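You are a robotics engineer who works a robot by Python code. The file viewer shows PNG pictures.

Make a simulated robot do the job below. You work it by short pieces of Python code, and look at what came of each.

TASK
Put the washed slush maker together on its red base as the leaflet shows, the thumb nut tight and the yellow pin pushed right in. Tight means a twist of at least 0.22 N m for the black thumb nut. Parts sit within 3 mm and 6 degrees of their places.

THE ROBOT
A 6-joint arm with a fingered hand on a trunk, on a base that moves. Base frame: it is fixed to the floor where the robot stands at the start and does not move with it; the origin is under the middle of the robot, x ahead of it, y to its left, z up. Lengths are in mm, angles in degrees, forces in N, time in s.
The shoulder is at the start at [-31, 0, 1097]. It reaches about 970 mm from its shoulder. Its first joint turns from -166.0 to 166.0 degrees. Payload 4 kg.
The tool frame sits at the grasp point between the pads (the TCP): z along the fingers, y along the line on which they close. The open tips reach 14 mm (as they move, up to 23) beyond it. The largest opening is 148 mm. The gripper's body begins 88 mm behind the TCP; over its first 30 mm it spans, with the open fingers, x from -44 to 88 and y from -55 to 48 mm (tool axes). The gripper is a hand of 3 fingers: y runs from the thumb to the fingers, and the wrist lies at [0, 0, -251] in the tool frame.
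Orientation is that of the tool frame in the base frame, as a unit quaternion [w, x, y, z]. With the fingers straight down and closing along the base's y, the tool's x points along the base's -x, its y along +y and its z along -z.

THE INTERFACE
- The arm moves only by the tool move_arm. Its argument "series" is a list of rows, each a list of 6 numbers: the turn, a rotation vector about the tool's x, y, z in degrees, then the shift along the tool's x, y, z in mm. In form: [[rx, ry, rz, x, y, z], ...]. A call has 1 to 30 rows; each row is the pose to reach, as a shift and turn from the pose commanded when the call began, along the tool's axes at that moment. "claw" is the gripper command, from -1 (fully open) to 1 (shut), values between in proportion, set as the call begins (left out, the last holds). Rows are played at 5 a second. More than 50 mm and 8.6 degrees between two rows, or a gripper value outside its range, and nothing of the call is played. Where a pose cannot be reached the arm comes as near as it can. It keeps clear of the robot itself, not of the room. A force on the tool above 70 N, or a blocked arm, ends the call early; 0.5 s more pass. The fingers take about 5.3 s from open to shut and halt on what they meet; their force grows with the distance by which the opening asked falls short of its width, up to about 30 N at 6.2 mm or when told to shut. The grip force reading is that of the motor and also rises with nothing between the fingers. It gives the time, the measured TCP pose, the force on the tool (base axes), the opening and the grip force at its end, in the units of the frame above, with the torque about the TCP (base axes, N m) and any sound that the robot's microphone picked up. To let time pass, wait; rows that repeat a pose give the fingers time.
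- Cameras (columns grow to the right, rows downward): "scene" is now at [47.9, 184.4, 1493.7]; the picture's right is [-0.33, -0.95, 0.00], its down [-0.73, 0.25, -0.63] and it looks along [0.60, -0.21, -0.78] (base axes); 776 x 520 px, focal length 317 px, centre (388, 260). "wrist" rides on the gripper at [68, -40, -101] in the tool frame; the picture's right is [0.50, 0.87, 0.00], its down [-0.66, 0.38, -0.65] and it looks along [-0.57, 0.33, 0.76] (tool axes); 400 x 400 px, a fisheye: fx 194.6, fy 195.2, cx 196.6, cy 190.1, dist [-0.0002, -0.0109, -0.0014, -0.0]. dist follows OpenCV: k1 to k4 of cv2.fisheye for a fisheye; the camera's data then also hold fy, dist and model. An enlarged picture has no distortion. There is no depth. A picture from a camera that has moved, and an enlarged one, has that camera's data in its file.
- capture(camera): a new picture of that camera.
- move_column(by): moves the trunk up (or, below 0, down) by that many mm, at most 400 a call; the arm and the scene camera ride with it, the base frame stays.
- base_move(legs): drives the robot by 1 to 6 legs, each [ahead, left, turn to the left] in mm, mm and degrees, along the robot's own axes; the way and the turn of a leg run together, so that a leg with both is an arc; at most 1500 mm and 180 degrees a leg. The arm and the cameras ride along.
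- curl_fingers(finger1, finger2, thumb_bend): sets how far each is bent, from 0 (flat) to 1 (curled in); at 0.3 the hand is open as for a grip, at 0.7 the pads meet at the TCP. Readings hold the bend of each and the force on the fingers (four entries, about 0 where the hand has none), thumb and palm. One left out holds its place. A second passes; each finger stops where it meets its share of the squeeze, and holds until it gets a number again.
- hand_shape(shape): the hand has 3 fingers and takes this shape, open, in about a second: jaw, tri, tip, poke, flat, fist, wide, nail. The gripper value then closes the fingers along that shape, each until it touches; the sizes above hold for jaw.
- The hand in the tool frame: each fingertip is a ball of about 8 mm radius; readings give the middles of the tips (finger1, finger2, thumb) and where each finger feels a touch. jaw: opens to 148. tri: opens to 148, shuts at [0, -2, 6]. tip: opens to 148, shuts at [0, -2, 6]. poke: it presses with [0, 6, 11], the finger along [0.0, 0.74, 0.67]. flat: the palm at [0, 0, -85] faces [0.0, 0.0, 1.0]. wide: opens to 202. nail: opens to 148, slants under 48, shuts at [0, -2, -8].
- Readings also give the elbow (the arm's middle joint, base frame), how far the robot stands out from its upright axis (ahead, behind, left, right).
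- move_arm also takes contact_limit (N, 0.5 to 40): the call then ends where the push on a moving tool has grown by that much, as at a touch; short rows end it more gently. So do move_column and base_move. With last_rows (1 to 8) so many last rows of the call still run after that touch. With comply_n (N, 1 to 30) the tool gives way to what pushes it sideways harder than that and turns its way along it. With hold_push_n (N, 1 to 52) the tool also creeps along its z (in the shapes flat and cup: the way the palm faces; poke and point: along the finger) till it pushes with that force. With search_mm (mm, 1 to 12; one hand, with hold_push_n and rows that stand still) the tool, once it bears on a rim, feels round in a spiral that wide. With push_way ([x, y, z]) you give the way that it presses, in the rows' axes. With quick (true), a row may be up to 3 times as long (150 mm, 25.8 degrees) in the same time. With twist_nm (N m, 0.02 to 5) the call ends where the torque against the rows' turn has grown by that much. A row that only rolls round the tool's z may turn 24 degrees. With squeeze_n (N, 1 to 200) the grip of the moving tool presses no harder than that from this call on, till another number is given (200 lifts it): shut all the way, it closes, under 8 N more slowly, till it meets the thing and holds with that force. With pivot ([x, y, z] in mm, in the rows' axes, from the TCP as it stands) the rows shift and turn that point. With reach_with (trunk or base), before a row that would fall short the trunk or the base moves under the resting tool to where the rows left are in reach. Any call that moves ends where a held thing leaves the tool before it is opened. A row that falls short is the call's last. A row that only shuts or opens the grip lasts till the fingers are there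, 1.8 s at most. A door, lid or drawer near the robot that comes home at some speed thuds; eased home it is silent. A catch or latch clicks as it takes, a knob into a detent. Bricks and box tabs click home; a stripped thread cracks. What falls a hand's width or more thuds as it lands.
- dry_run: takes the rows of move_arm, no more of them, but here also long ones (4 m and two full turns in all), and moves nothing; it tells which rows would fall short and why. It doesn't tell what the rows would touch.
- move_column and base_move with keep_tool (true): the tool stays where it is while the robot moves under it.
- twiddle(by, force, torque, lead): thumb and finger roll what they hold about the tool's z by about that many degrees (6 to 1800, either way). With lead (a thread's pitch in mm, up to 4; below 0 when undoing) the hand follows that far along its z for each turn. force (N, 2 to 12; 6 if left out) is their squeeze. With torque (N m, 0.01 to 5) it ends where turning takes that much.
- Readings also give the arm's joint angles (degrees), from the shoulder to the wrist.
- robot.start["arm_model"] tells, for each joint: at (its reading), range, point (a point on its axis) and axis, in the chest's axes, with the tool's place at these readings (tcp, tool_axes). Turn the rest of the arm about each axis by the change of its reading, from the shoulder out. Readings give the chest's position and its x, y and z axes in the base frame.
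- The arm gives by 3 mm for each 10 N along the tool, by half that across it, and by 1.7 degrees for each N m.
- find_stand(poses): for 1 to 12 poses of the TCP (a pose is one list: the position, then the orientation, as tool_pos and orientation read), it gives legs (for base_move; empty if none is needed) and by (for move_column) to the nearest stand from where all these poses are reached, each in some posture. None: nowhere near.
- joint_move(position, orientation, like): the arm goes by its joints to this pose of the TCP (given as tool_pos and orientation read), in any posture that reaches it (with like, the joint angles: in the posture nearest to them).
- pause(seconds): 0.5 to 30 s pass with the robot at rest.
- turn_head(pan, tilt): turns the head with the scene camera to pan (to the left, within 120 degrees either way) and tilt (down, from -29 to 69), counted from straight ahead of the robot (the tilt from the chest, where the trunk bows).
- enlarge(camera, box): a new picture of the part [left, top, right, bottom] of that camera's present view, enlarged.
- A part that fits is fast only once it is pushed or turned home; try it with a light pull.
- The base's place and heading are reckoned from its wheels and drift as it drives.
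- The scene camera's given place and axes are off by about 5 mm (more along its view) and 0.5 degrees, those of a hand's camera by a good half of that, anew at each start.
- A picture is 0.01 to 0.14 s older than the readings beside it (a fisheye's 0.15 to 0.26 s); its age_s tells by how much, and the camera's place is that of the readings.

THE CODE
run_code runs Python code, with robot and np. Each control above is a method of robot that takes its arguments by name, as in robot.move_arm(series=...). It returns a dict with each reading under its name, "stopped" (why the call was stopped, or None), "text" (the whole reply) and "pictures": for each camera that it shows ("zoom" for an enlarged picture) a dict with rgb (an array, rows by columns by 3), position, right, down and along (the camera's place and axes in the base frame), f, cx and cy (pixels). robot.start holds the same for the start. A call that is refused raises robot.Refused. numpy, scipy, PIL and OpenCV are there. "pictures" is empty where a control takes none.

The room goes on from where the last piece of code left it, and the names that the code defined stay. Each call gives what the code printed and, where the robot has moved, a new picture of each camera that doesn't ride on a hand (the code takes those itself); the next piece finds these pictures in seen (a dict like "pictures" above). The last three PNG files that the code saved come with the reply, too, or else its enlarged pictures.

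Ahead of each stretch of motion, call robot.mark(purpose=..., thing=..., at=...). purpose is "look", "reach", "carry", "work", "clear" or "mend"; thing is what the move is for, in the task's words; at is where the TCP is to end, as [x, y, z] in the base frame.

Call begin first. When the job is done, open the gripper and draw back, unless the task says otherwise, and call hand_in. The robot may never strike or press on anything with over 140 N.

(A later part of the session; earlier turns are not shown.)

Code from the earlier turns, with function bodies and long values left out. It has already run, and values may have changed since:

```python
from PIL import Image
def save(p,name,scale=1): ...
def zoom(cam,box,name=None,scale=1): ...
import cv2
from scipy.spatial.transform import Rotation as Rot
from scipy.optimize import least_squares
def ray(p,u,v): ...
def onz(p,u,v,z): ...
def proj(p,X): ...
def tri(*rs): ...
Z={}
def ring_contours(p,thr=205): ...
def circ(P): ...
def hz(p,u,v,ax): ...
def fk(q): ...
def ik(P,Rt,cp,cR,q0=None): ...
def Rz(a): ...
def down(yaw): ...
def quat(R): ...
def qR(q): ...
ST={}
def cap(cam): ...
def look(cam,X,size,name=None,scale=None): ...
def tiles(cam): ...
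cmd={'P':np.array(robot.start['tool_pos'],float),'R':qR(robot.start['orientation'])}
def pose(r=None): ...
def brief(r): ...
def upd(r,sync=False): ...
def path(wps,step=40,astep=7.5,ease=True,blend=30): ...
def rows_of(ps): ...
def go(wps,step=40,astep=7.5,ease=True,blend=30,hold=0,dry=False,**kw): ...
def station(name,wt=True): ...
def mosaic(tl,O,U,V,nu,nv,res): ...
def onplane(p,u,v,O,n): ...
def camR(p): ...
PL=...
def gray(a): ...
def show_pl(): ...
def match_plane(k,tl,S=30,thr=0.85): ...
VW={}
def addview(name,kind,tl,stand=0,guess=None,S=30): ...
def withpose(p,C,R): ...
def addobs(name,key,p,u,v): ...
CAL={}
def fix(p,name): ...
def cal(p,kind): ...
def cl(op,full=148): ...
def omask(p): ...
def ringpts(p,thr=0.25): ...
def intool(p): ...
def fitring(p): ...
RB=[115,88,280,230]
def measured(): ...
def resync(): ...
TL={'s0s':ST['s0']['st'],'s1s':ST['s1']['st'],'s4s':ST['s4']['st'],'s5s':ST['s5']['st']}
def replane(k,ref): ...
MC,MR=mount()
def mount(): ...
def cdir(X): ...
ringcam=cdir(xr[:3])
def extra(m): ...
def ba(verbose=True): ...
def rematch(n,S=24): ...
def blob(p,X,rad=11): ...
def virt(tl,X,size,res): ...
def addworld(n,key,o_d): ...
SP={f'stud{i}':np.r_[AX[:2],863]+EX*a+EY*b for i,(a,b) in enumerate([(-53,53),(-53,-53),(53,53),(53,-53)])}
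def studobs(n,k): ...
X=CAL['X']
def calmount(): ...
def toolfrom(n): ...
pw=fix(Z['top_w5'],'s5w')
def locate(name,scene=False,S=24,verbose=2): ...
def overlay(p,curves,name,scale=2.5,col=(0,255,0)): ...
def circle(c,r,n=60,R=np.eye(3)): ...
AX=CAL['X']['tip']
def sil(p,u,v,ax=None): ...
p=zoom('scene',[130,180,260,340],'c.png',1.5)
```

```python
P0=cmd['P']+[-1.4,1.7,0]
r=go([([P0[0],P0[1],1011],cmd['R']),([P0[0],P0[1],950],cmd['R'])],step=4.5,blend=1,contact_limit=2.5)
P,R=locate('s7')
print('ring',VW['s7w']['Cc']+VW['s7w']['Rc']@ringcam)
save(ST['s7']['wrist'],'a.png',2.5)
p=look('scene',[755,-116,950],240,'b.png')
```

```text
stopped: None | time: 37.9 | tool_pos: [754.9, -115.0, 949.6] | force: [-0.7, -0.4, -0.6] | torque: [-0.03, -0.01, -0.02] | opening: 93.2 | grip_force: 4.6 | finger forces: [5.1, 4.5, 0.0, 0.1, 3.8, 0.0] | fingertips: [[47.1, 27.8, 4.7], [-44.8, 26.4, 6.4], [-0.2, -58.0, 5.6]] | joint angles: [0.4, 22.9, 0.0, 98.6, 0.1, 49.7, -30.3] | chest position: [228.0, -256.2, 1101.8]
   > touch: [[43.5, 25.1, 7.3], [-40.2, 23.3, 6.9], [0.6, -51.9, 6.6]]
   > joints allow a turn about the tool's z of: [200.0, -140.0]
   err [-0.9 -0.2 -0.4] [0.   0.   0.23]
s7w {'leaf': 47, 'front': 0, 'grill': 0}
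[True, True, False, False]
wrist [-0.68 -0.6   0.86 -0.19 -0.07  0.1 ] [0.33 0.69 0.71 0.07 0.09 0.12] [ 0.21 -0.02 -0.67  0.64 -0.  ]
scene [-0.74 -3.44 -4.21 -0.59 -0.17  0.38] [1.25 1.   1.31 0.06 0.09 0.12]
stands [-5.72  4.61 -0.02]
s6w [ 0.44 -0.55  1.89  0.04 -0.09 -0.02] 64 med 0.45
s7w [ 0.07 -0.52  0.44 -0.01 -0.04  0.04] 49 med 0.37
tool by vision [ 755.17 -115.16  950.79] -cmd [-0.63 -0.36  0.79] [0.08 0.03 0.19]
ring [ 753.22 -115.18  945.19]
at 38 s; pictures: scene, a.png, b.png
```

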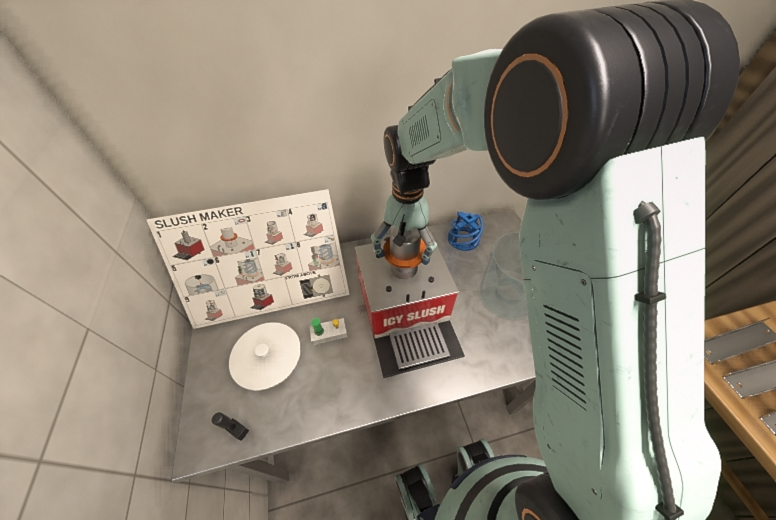

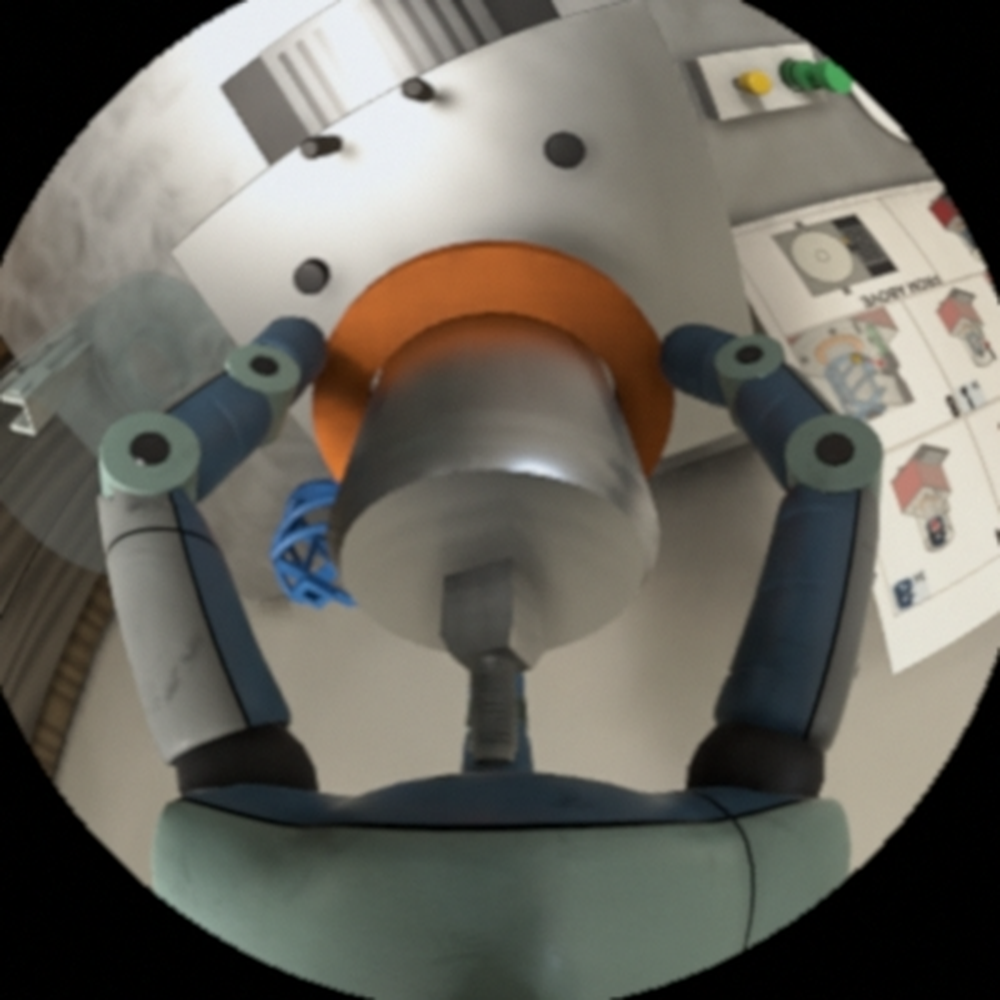

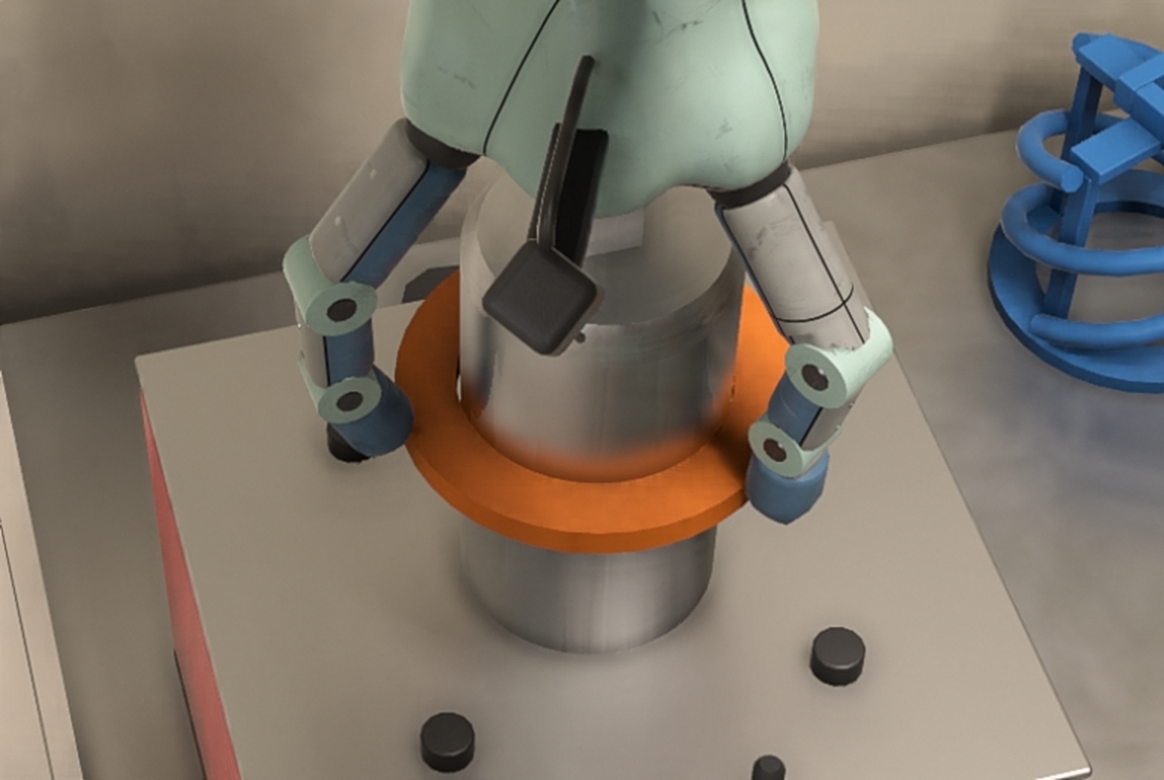

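```python
Z['stud_w7']=look('wrist',[755,-116,1015],50)
robot.mark(purpose='clear',thing='orange seal ring',at=[755,-116,1060])
r=go([(cmd['P'],cmd['R'])],claw=cl(112),squeeze_n=200)
cap('scene');cap('wrist');p=look('scene',[755,-116,920],240,'a.png');save(Z['stud_w7'],'b.png',2.5)
```

```text
stopped: None | time: 39.2 | tool_pos: [754.9, -115.0, 950.0] | force: [-0.1, 0.3, -0.6] | torque: [-0.05, -0.03, 0.01] | opening: 112.0 | grip_force: 0.0 | finger forces: [0.0, 0.0, 0.1, 0.1, 0.0, 0.1] | fingertips: [[55.2, 31.9, 5.6], [-54.7, 31.7, 5.8], [0.0, -64.0, 5.9]] | joint angles: [0.4, 22.8, 0.0, 98.6, 0.1, 49.7, -30.3] | chest position: [228.0, -256.2, 1101.8]
   > mean force: [-0.06, 0.09, -0.03]
   > joints allow a turn about the tool's z of: [200.0, -140.0]
   err [-0.9 -0.2  0. ] [0.   0.   0.23]
at 39 s; pictures: scene, a.png, b.png
```

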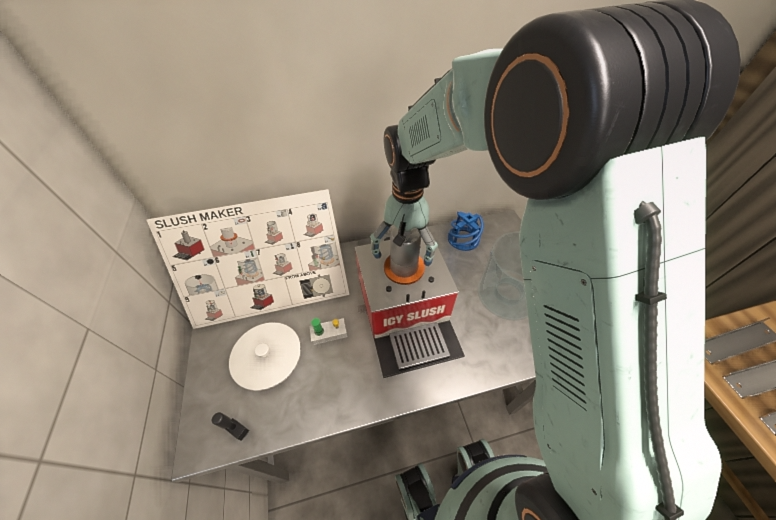

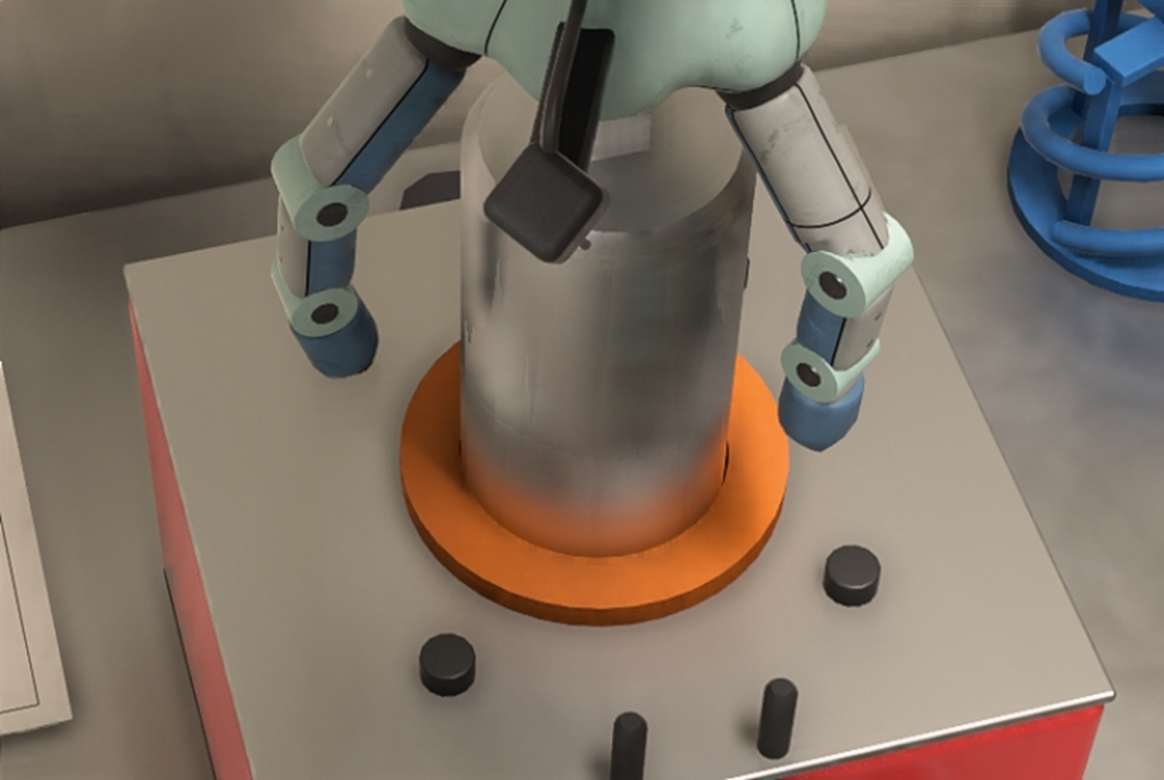

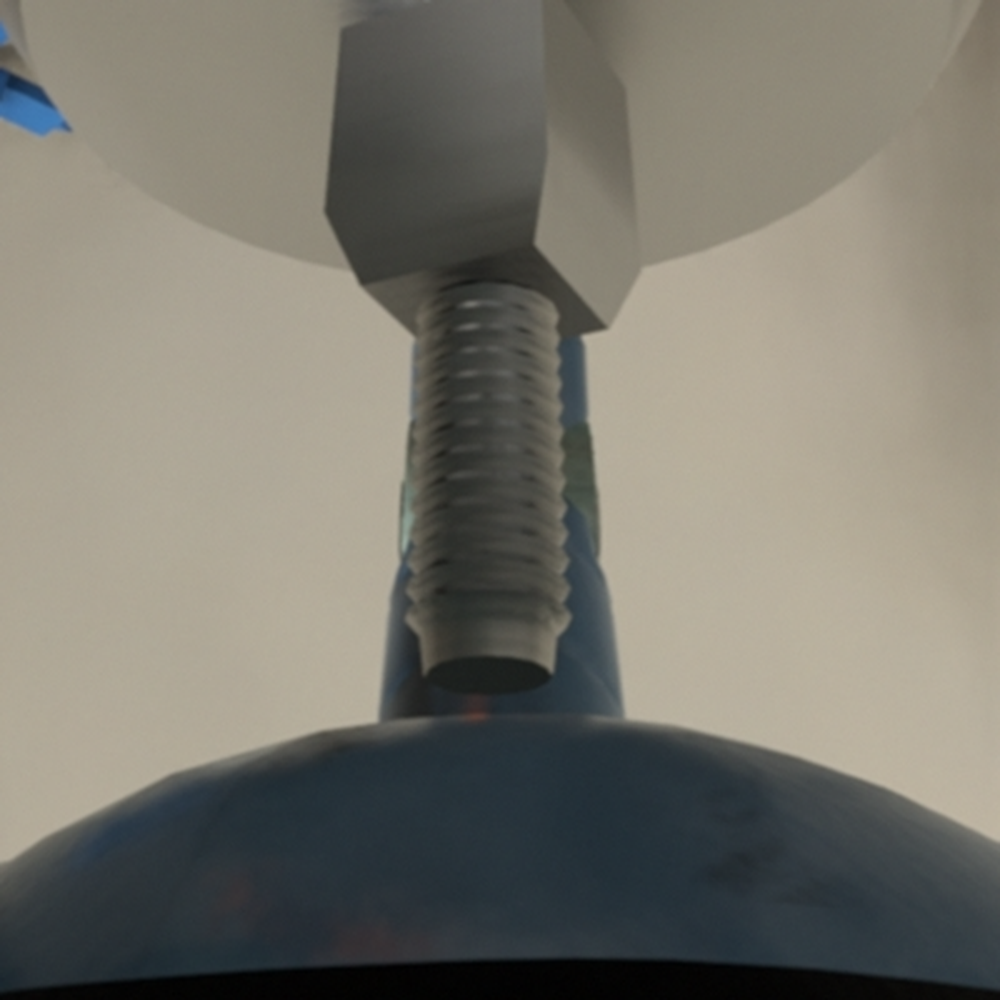

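```python
p=cal(look('scene',[755,-116,875],140),'scene');a1=overlay(p,[circle([AX[0]+.5,AX[1],876.5],50),circle([AX[0]+.5,AX[1],868.5],50)],None,1)
V4s=fix(Z['bowl_s4'],'s4s');V4w=fix(Z['bowl_w4'],'s4w');V5s=fix(Z['bowl_s5'],'s5s')
pts=[(V4s,1.7,[(388,215),(520,88),(620,80),(955,275),(750,406),(600,388)]),(V4w,2.5,[(77,615),(280,820),(560,875),(885,715)]),(V5s,1.5,[(318,125),(760,447),(500,366),(880,434)])]
def f(x): return [np.linalg.norm(onz(p,u/s,v/s,x[2])[:2]-x[:2])-x[3] for p,s,l in pts for u,v in l]
s_=least_squares(f,[760,-430,900,84]);print(s_.x,np.round(s_.fun,1));BW=s_.x
for nm,a,b in [('near cheek front top',(1007,468),(44,418)),('far cheek front top',(996,404),(99,499)),('far cheek back top',(877,395),(251,498))]:
    print(nm,tri(ray(V4s,a[0]/1.7,a[1]/1.7),ray(V4w,b[0]/2.5,b[1]/2.5)))
cv=[circle(BW[:3],BW[3]),circle([BW[0],BW[1],719],BW[3]),circle([BW[0],BW[1],719],35.5)]
a2=overlay(fix(Z['bowl_s5b'],'s5s'),cv,None,1)
Image.fromarray(np.hstack([a1,a2])).save('a.png')
Image.fromarray(np.hstack([overlay(fix(Z['bowl_w5'],'s5w'),cv,None,2),overlay(fix(Z['tap_w5'],'s5w'),cv,None,2)])).save('b.png')
# forearm outline
r6=ST['s6']['r'];cp=np.array(r6['chest position']);cR=np.array(r6['chest axes']).T
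_,_,jp=fk(r6['joint angles']);jp=[cp+cR@x for x in jp];print(jp)
fa=(jp[4]-jp[3]);fa/=np.linalg.norm(fa);side=np.cross([0,0,1],fa);side/=np.linalg.norm(side);dn=np.cross(side,fa)
print(dn)
cv=[np.array([jp[4]-fa*t+side*sd+dn*d for t in range(0,260,10)]) for sd in (45,) for d in (-45,0,45)]+[np.array([jp[4]+side*t for t in range(0,61,10)])]
overlay(cal(Z['arm_s6'],'scene'),cv,'c.png',1.8,(255,0,0));
p=fix(Z['stud_w7'],'s7w');print([hz(p,u/2.5,v/2.5,AX[:2]) for u,v in [(488,674),(488,620),(488,591),(488,563),(488,308)]])
```

```text
[ 753.42 -422.37  887.88   85.34] [ 0.3 -0.1 -1.7  0.4 -0.1 -1.   0.   1.4 -0.7  1.6  0.2  0.  -0.4  0. ]
near cheek front top (array([ 682.3 , -521.55,  823.8 ]), [0.05, 0.05])
far cheek front top (array([ 711.48, -537.72,  823.34]), [0.08, 0.08])
far cheek back top (array([ 730.08, -505.59,  822.52]), [0.5, 0.5])
[array([ 231.56, -255.23,  931.68]), array([ 256.57, -248.32, 1097.15]), array([ 453.58, -195.98, 1413.41]), array([ 564.09, -166.93, 1388.43]), array([ 758.42, -116.19, 1266.35]), array([ 758.45, -116.05, 1196.32])]
[-0.5  -0.13 -0.85]
[array([ 755.18, -116.21, 1029.77]), array([ 755.18, -116.2 , 1027.47]), array([ 755.19, -116.19, 1026.19]), array([ 755.19, -116.18, 1024.91]), array([ 755.21, -116.11, 1011.5 ])]
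at 39 s; pictures: a.png, b.png, c.png
```

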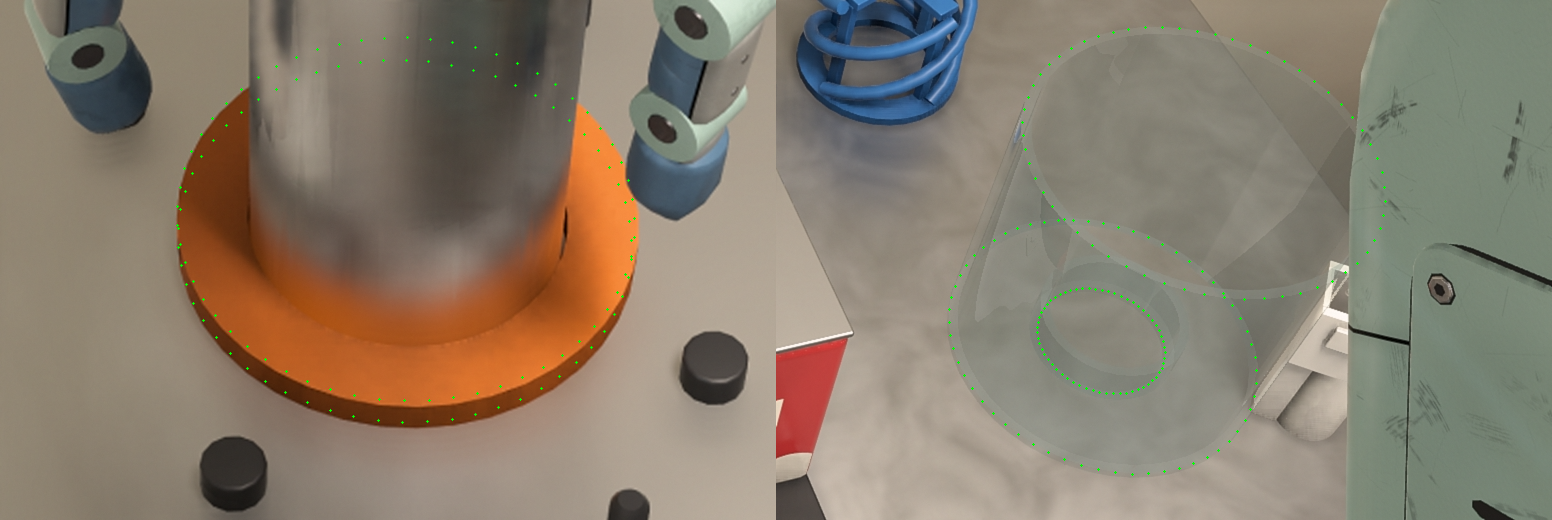

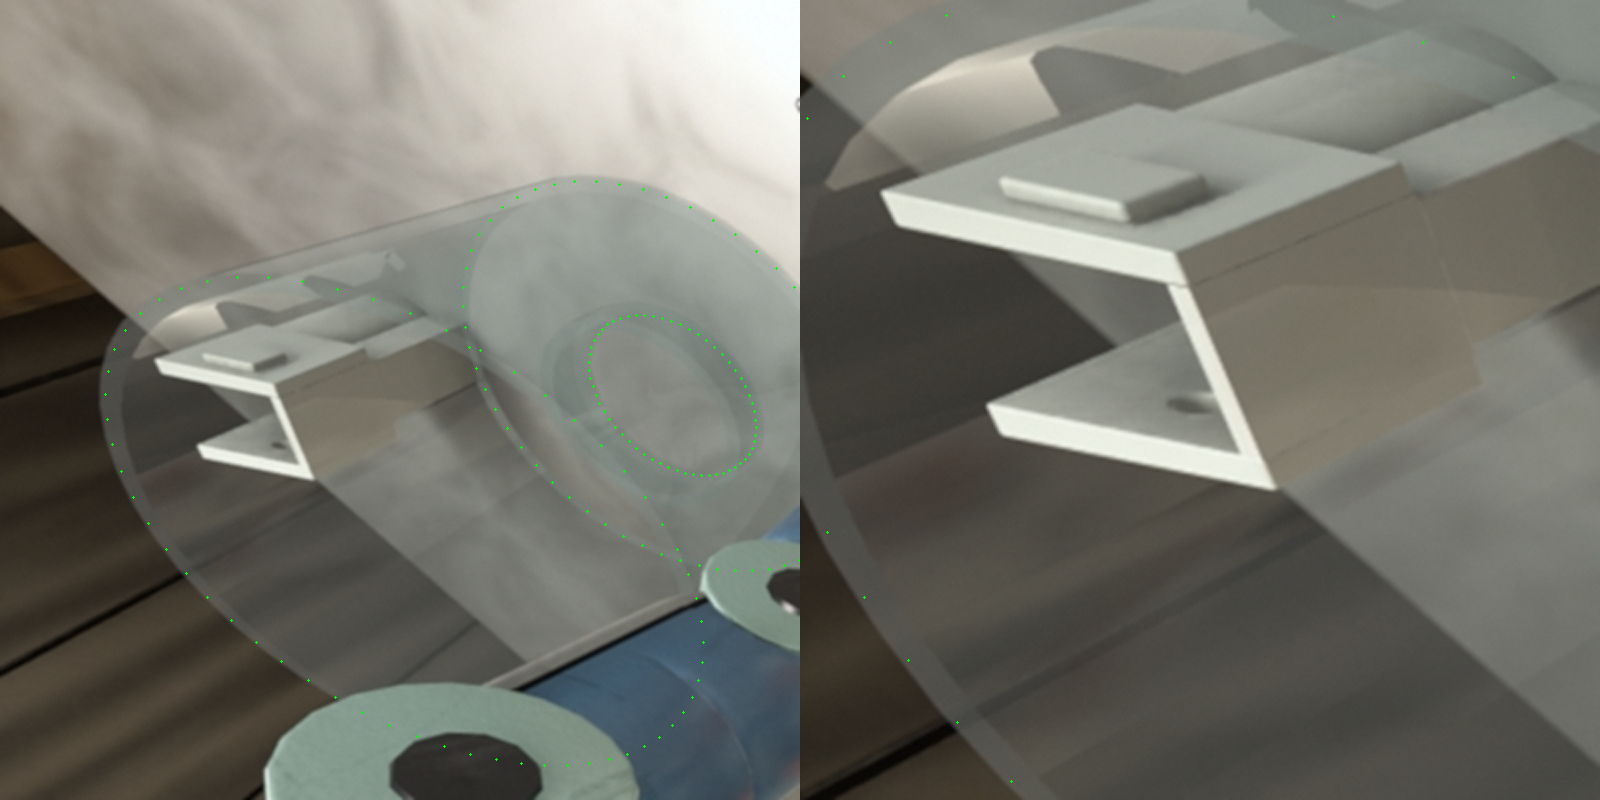

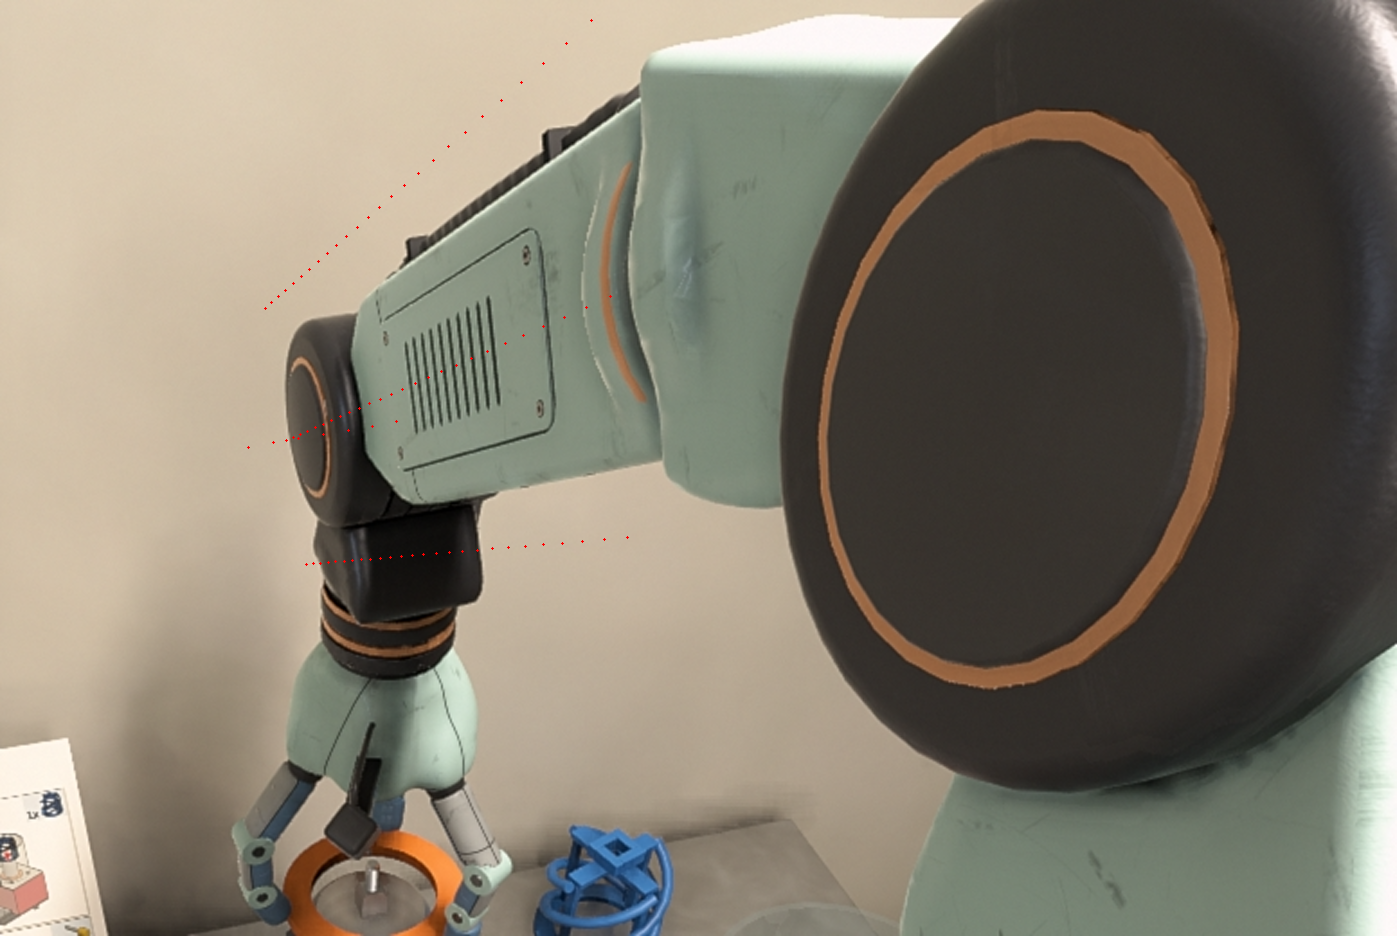

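```python
robot.mark(purpose='reach',thing='clear bowl',at=[753,-422,868])
w=[([755.8,-114.8,1080],down(-35)),([754,-330,1060],down(12)),([753.4,-422.4,940],down(31))]
go(w,dry=True)
r=go(w,claw=-1,blend=40)
r=upd(robot.hand_shape(shape='wide'));brief(r)
P,R=locate('s8',scene=True)
save(ST['s8']['wrist'],'a.png',2.5)
Z['bowl_w8']=look('wrist',[753,-422,888],200)
overlay(fix(Z['bowl_w8'],'s8w'),[circle(BW[:3],85),circle([BW[0],BW[1],719],35.5)],'b.png');
Z['tap_w8']=look('wrist',[702,-514,800],90,'c.png')
```

```text
16 every row is in reach
fingertips at the last pose, as now bent (base frame): [[689.0, -423.0, 934.0], [784.0, -366.0, 934.0], [786.0, -477.0, 934.0]]
stopped: None | time: 42.8 | tool_pos: [753.1, -422.6, 937.9] | force: [-0.6, 0.0, 0.5] | torque: [0.0, 0.01, 0.01] | opening: 146.6 | grip_force: 0.1 | finger forces: [0.0, 0.1, 0.1, 0.1, 0.0, 0.1] | fingertips: [[71.0, 40.5, 5.9], [-70.8, 41.7, 6.3], [-0.2, -81.7, 5.5]] | joint angles: [36.0, 26.6, 0.0, 97.0, 7.1, 49.6, -145.9] | chest position: [228.2, -256.4, 1101.8]
   > joints allow a turn about the tool's z of: [310.0, -20.0]
   err [-0.3 -0.2 -2.1] [ 0.22  0.06 -0.04]
stopped: None | time: 43.7 | tool_pos: [752.1, -422.5, 939.8] | force: [0.0, 0.0, -0.3] | torque: [0.0, 0.03, 0.01] | opening: 201.2 | grip_force: 0.0 | finger forces: [0.0, 0.0, 0.0, 0.0, 0.0, 0.0] | fingertips: [[94.3, 53.9, -10.6], [-95.0, 54.3, -12.2], [-0.7, -108.8, -13.6]] | joint angles: [36.0, 26.5, 0.0, 97.0, 7.1, 49.6, -145.7] | chest position: [228.0, -256.2, 1101.8]
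s8w {'leaf': 4, 'front': 0, 'grill': 0}
s8s {'leaf': 108, 'front': 28, 'grill': 0}
[False, False, False, False]
[True, True, True, False]
wrist [-0.73 -0.71  0.81 -0.22 -0.06  0.08] [0.32 0.68 0.7  0.06 0.09 0.12] [ 0.21  0.01 -0.62  0.58 -0.01]
scene [-0.83 -3.1  -3.84 -0.56 -0.18  0.36] [1.19 0.94 1.29 0.06 0.09 0.12]
stands [-5.65  4.34 -0.02]
s8w [ 0.01 -0.09  0.03  0.03 -0.01  0.01] 4 med 0.66
s8s [ 0.1   0.11 -0.21  0.01  0.01  0.01] 139 med 0.25
tool by vision [ 753.23 -422.52  938.67] -cmd [-0.17 -0.12 -1.33] [ 0.11  0.18 -0.14]
at 44 s; pictures: scene, a.png, b.png, c.png
```

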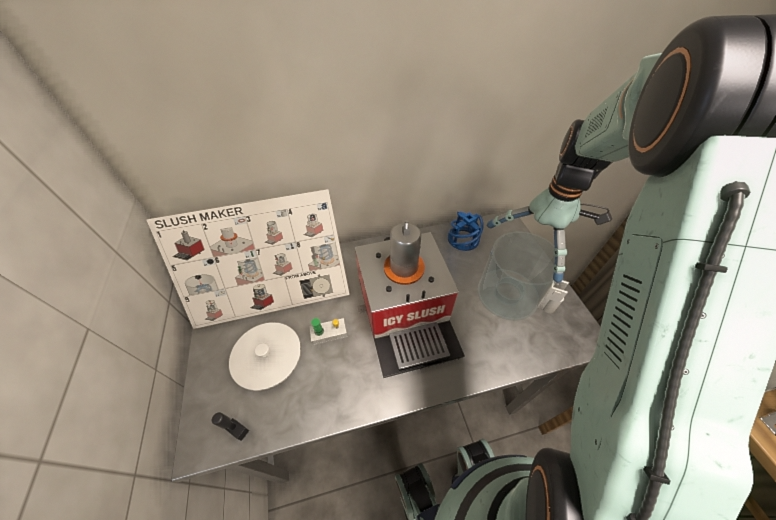

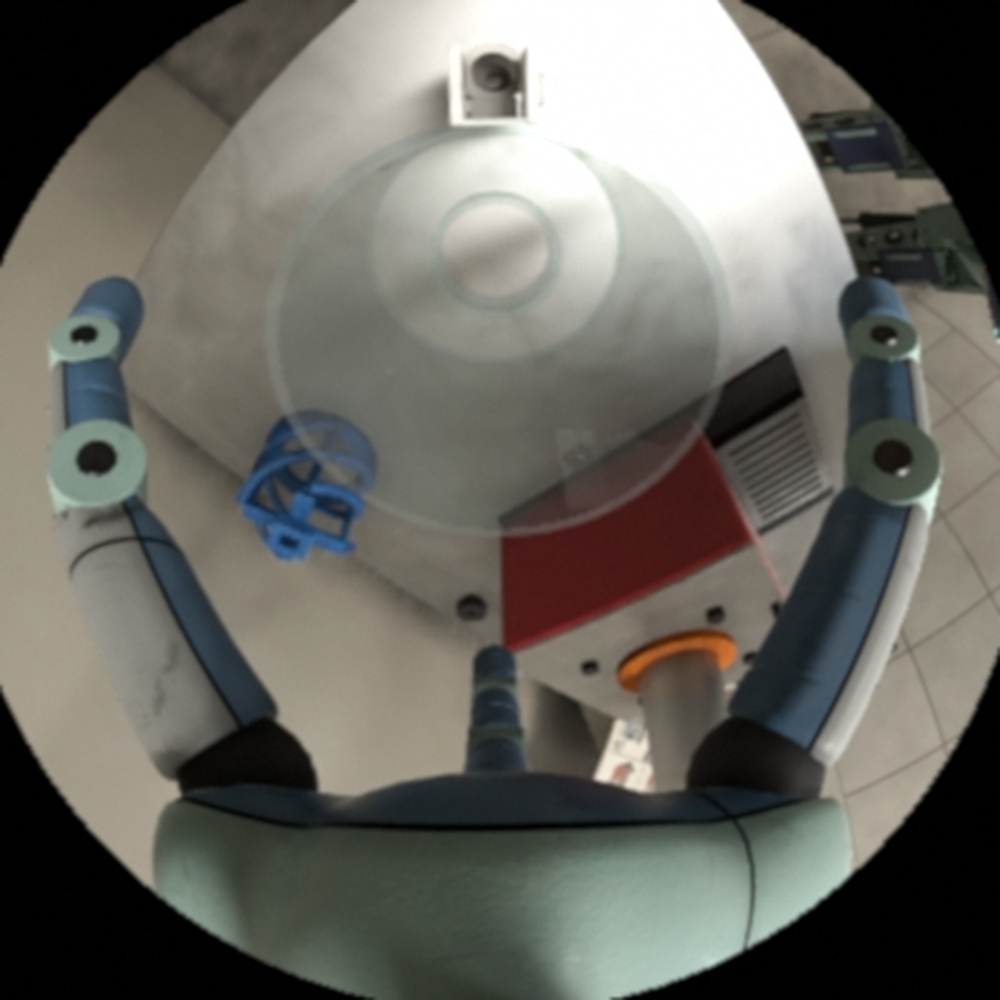

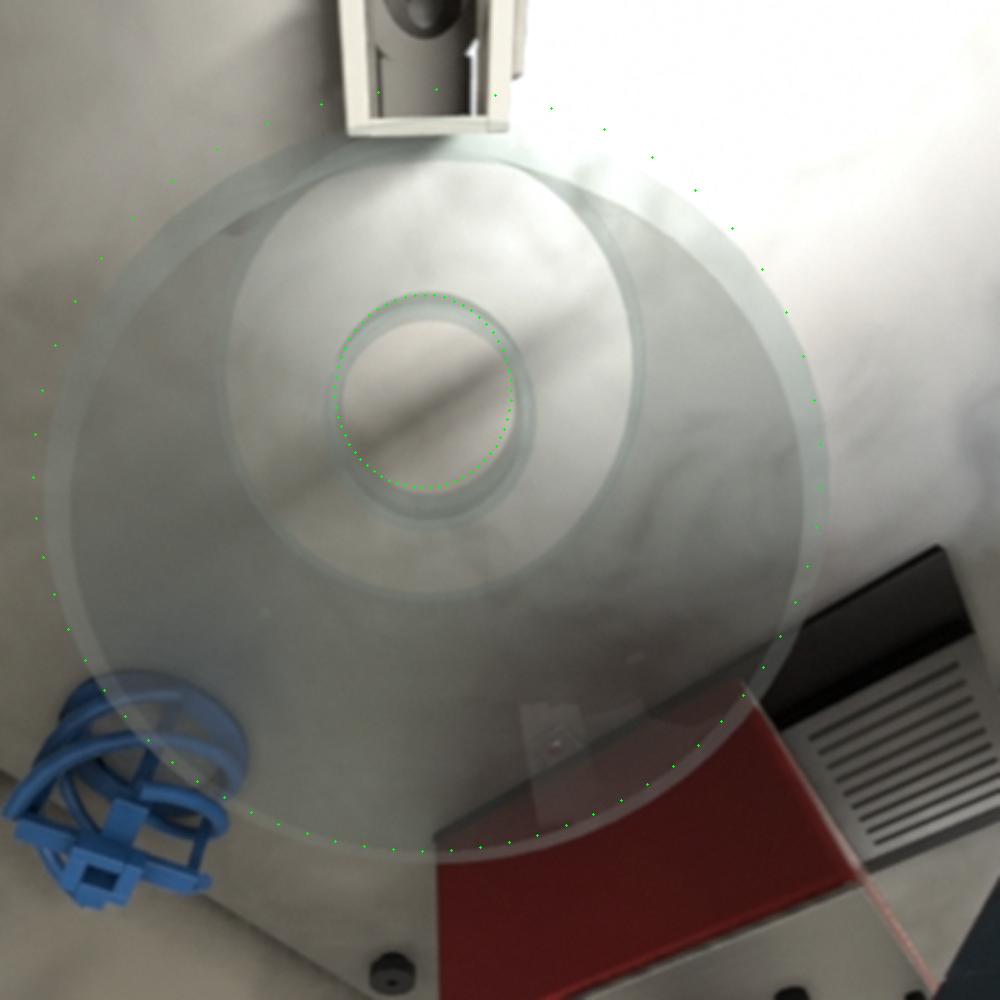

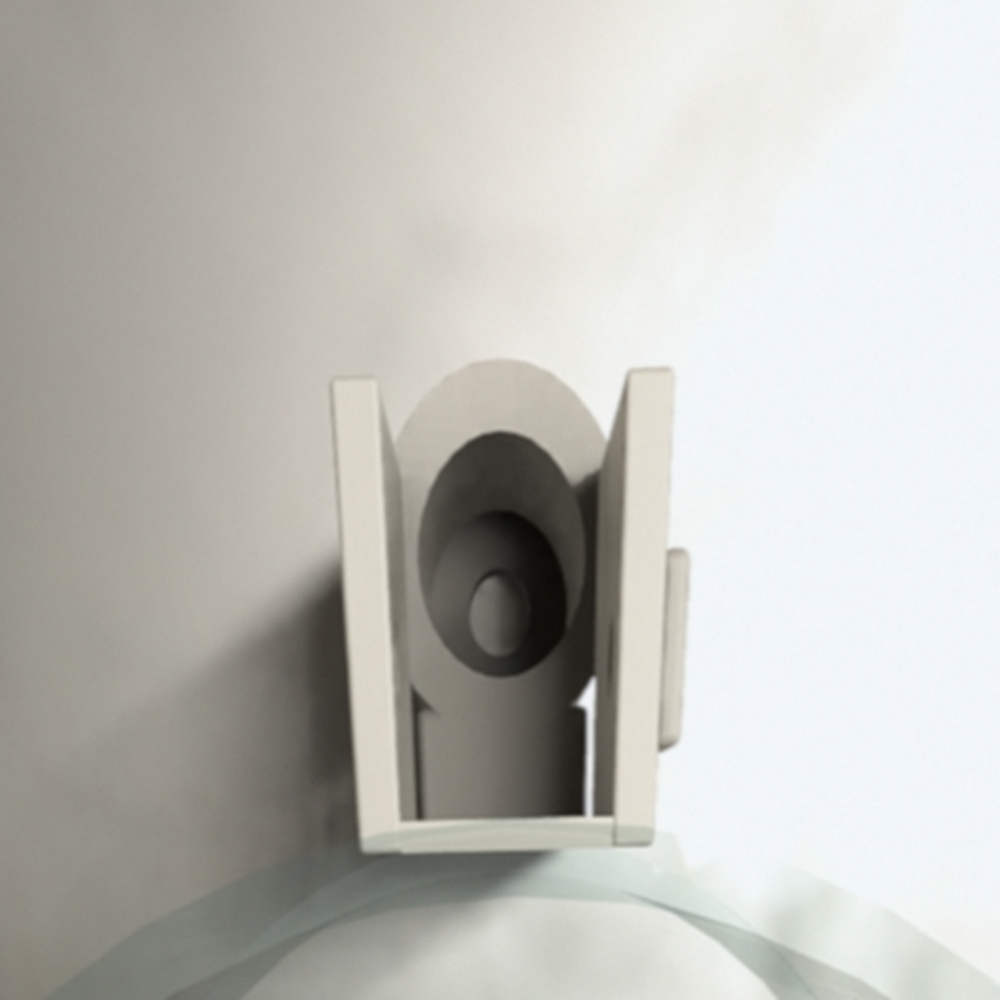

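```python
p=fix(Z['bowl_w8'],'s8w')
for z in (886,888,890): print(z,circ(np.array([onz(p,u/2.5,v/2.5,z) for u,v in [(45,510),(830,480),(438,865),(170,220),(700,207),(620,822),(240,808)]])))
print('floor hole',circ(np.array([onz(p,u/2.5,v/2.5,719) for u,v in [(343,405),(516,405),(429,492)]])))
p=fix(Z['tap_w8'],'s8w');c=[onz(p,u/2.5,v/2.5,823.3) for u,v in [(331,378),(673,367),(655,845),(361,853),(376,378),(628,369)]];print(c)
m=(c[0]+c[1]-c[2]-c[3]);print(np.degrees(np.arctan2(m[1],m[0])))
Z['hand_s8']=look('scene',[753,-422,900],380,'a.png',1.8)
Z['nut_w8']=look('wrist',[963,-93,730],70)
Z['aug_w8']=look('wrist',[977,-342,780],130)
Image.fromarray(np.hstack([overlay(Z['nut_w8'],[],None,2),overlay(Z['aug_w8'],[],None,2)])).save('b.png')
tl=[fix(t,'s8w') for t in TL['s8w']]
v=virt(tl,[330,-230,600],1000,1.25);Z['legs']=v
def lineP(a,b,n=30): return np.linspace(np.array(a,float),np.array(b,float),n)
RBc=np.array([287,-242.7,0]);Q=Rz(15.2)
a=overlay(v,[lineP(RBc+Q@[x,y,0],RBc+Q@[x,y,1000],51) for x,y in [(135,-85),(70,0)]],None,1)
Z['pegs_s8']=look('scene',[665,-133,880],90)
Image.fromarray(np.hstack([a,np.pad(Z['pegs_s8']['rgb'],((0,280),(0,0),(0,0)))])).save('c.png')
```

```text
886 [ 753.28 -415.74   87.5     1.07]
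888 [ 752.79 -416.74   86.35    1.05]
890 [ 752.31 -417.75   85.21    1.04]
floor hole [ 752.18 -418.65   35.21    0.  ]
[array([ 711.89, -533.3 ,  823.3 ]), array([ 680.31, -516.51,  823.3 ]), array([ 697.62, -483.29,  823.3 ]), array([ 729.6 , -500.33,  823.3 ]), array([ 707.77, -531.  ,  823.3 ]), array([ 684.47, -518.68,  823.3 ])]
-117.88568027259782
at 44 s; pictures: a.png, b.png, c.png
```

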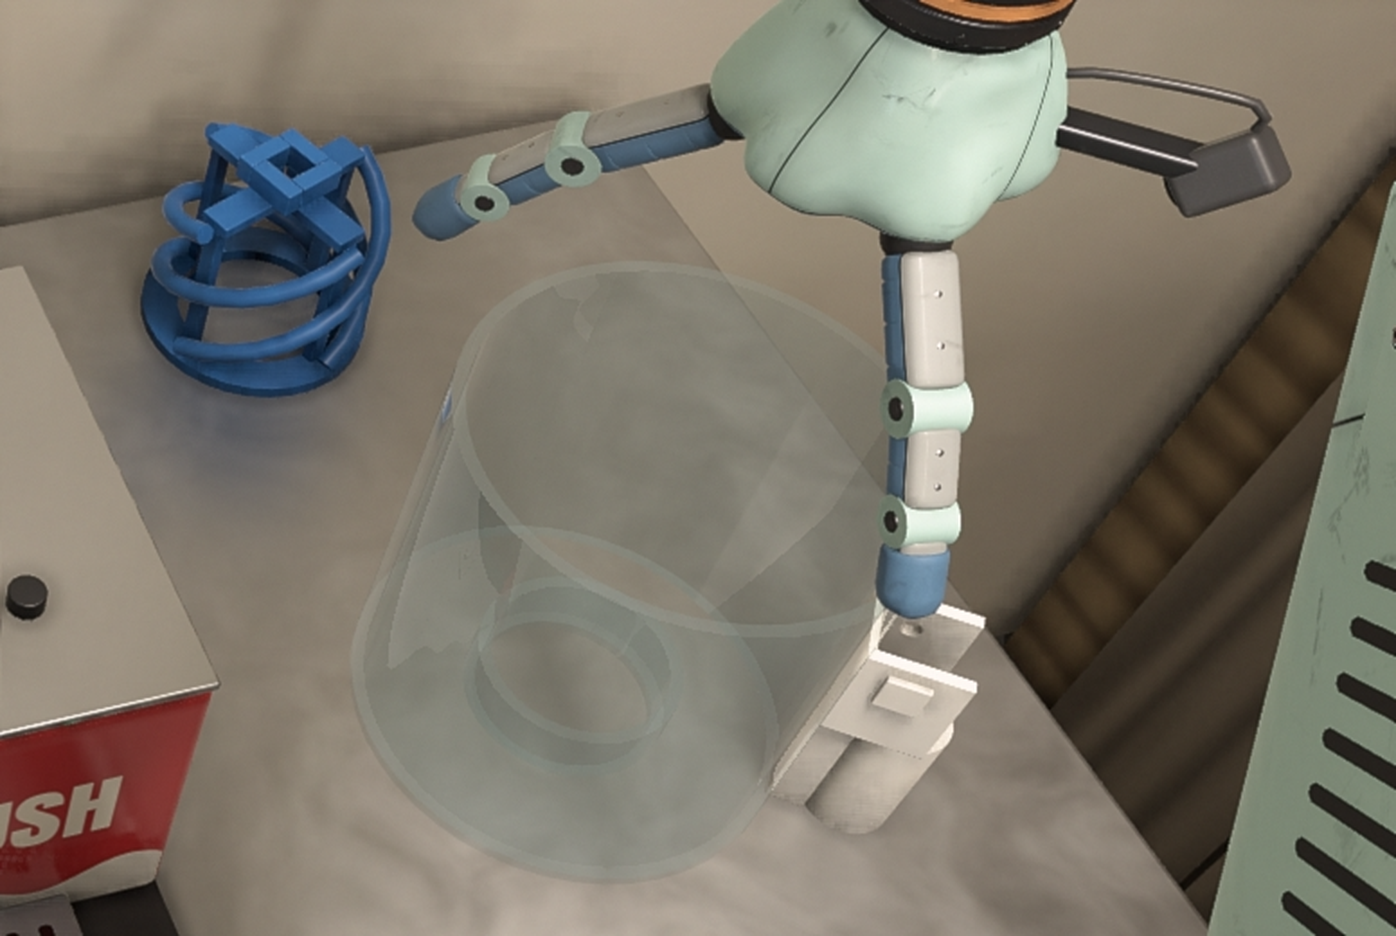

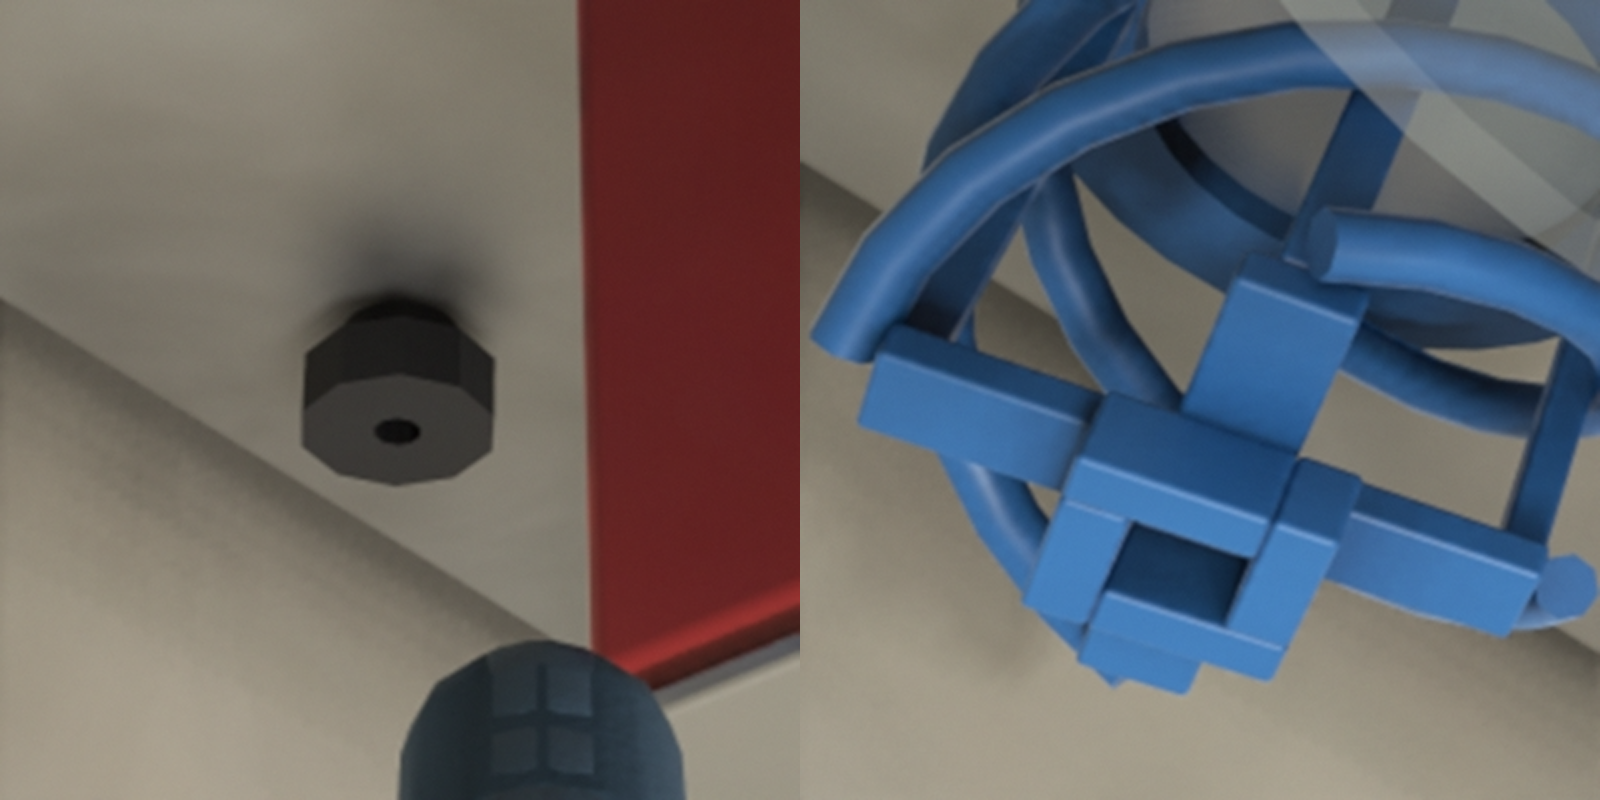

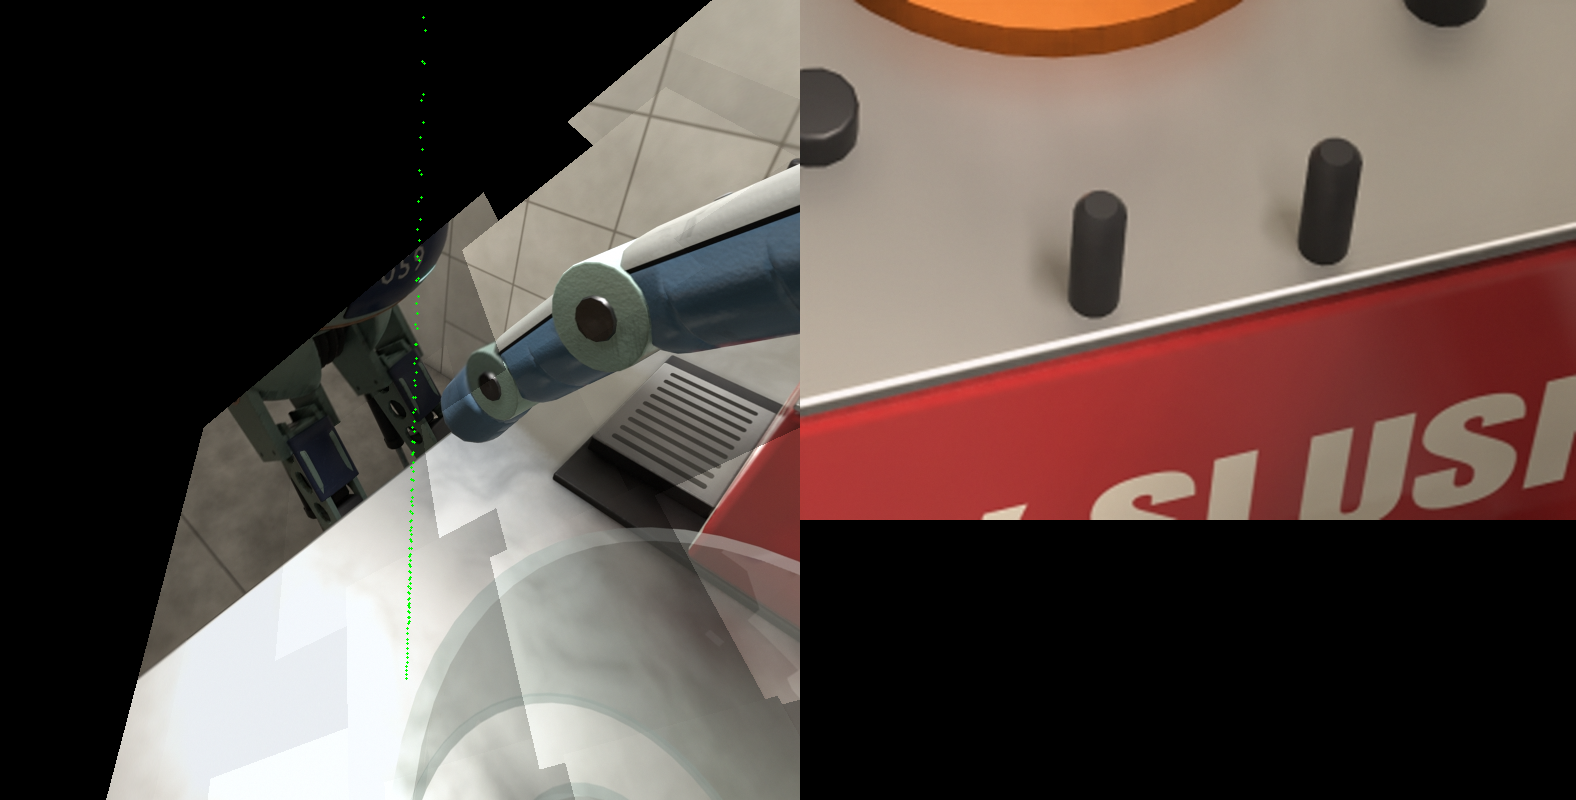

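```python
addobs('s8w','nut',Z['nut_w8'],397/2,431/2);addobs('s5w','nut',Z['nut_w5'],520/2.5,497/2.5)
addobs('s8w','hub',Z['aug_w8'],(1181-800)/2,572/2);addobs('s6w','hub',Z['top_w6'],146/2.5,838/2.5);addobs('s5s','hub',Z['aug_s5'],686/1.5,116/1.5)
r=go([([752.3,-418.3,893],down(32))],step=12,claw=cl(180,202))
cap('scene');save(cap('wrist'),'a.png',2.5)
P,R=measured()
p=cal(look('scene',P+R@[-65,38,-40],170),'scene')
e2=R@np.array([-.866,.5,0]);a,_=mosaic([p],P+R@[0,0,-110],e2,R[:,2],650,700,0.2)
for k in range(0,131,10): a[::4,min(k*5,649)]=(0,255,0)
for k in range(0,140,10): a[k*5,::4]=(0,255,0)
a[550,::2]=(255,0,0);a[::2,425]=(255,0,0)
Image.fromarray(a).resize((975,1050)).save('b.png')
```

```text
stopped: None | time: 45.4 | tool_pos: [751.2, -417.1, 890.9] | force: [0.4, -0.3, 0.4] | torque: [0.01, -0.01, -0.02] | opening: 179.0 | grip_force: 0.0 | finger forces: [0.0, 0.0, 0.1, 0.0, 0.0, 0.0] | fingertips: [[83.3, 48.3, -3.6], [-83.7, 48.5, -3.6], [0.5, -98.2, -4.9]] | joint angles: [35.1, 30.7, 0.0, 98.8, 7.6, 43.7, -146.8] | chest position: [228.0, -256.3, 1101.8]
   > joints allow a turn about the tool's z of: [320.0, -20.0]
   err [-1.1  1.2 -2.1] [ 0.19  0.17 -0.2 ]
at 45 s; pictures: scene, a.png, b.png
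```

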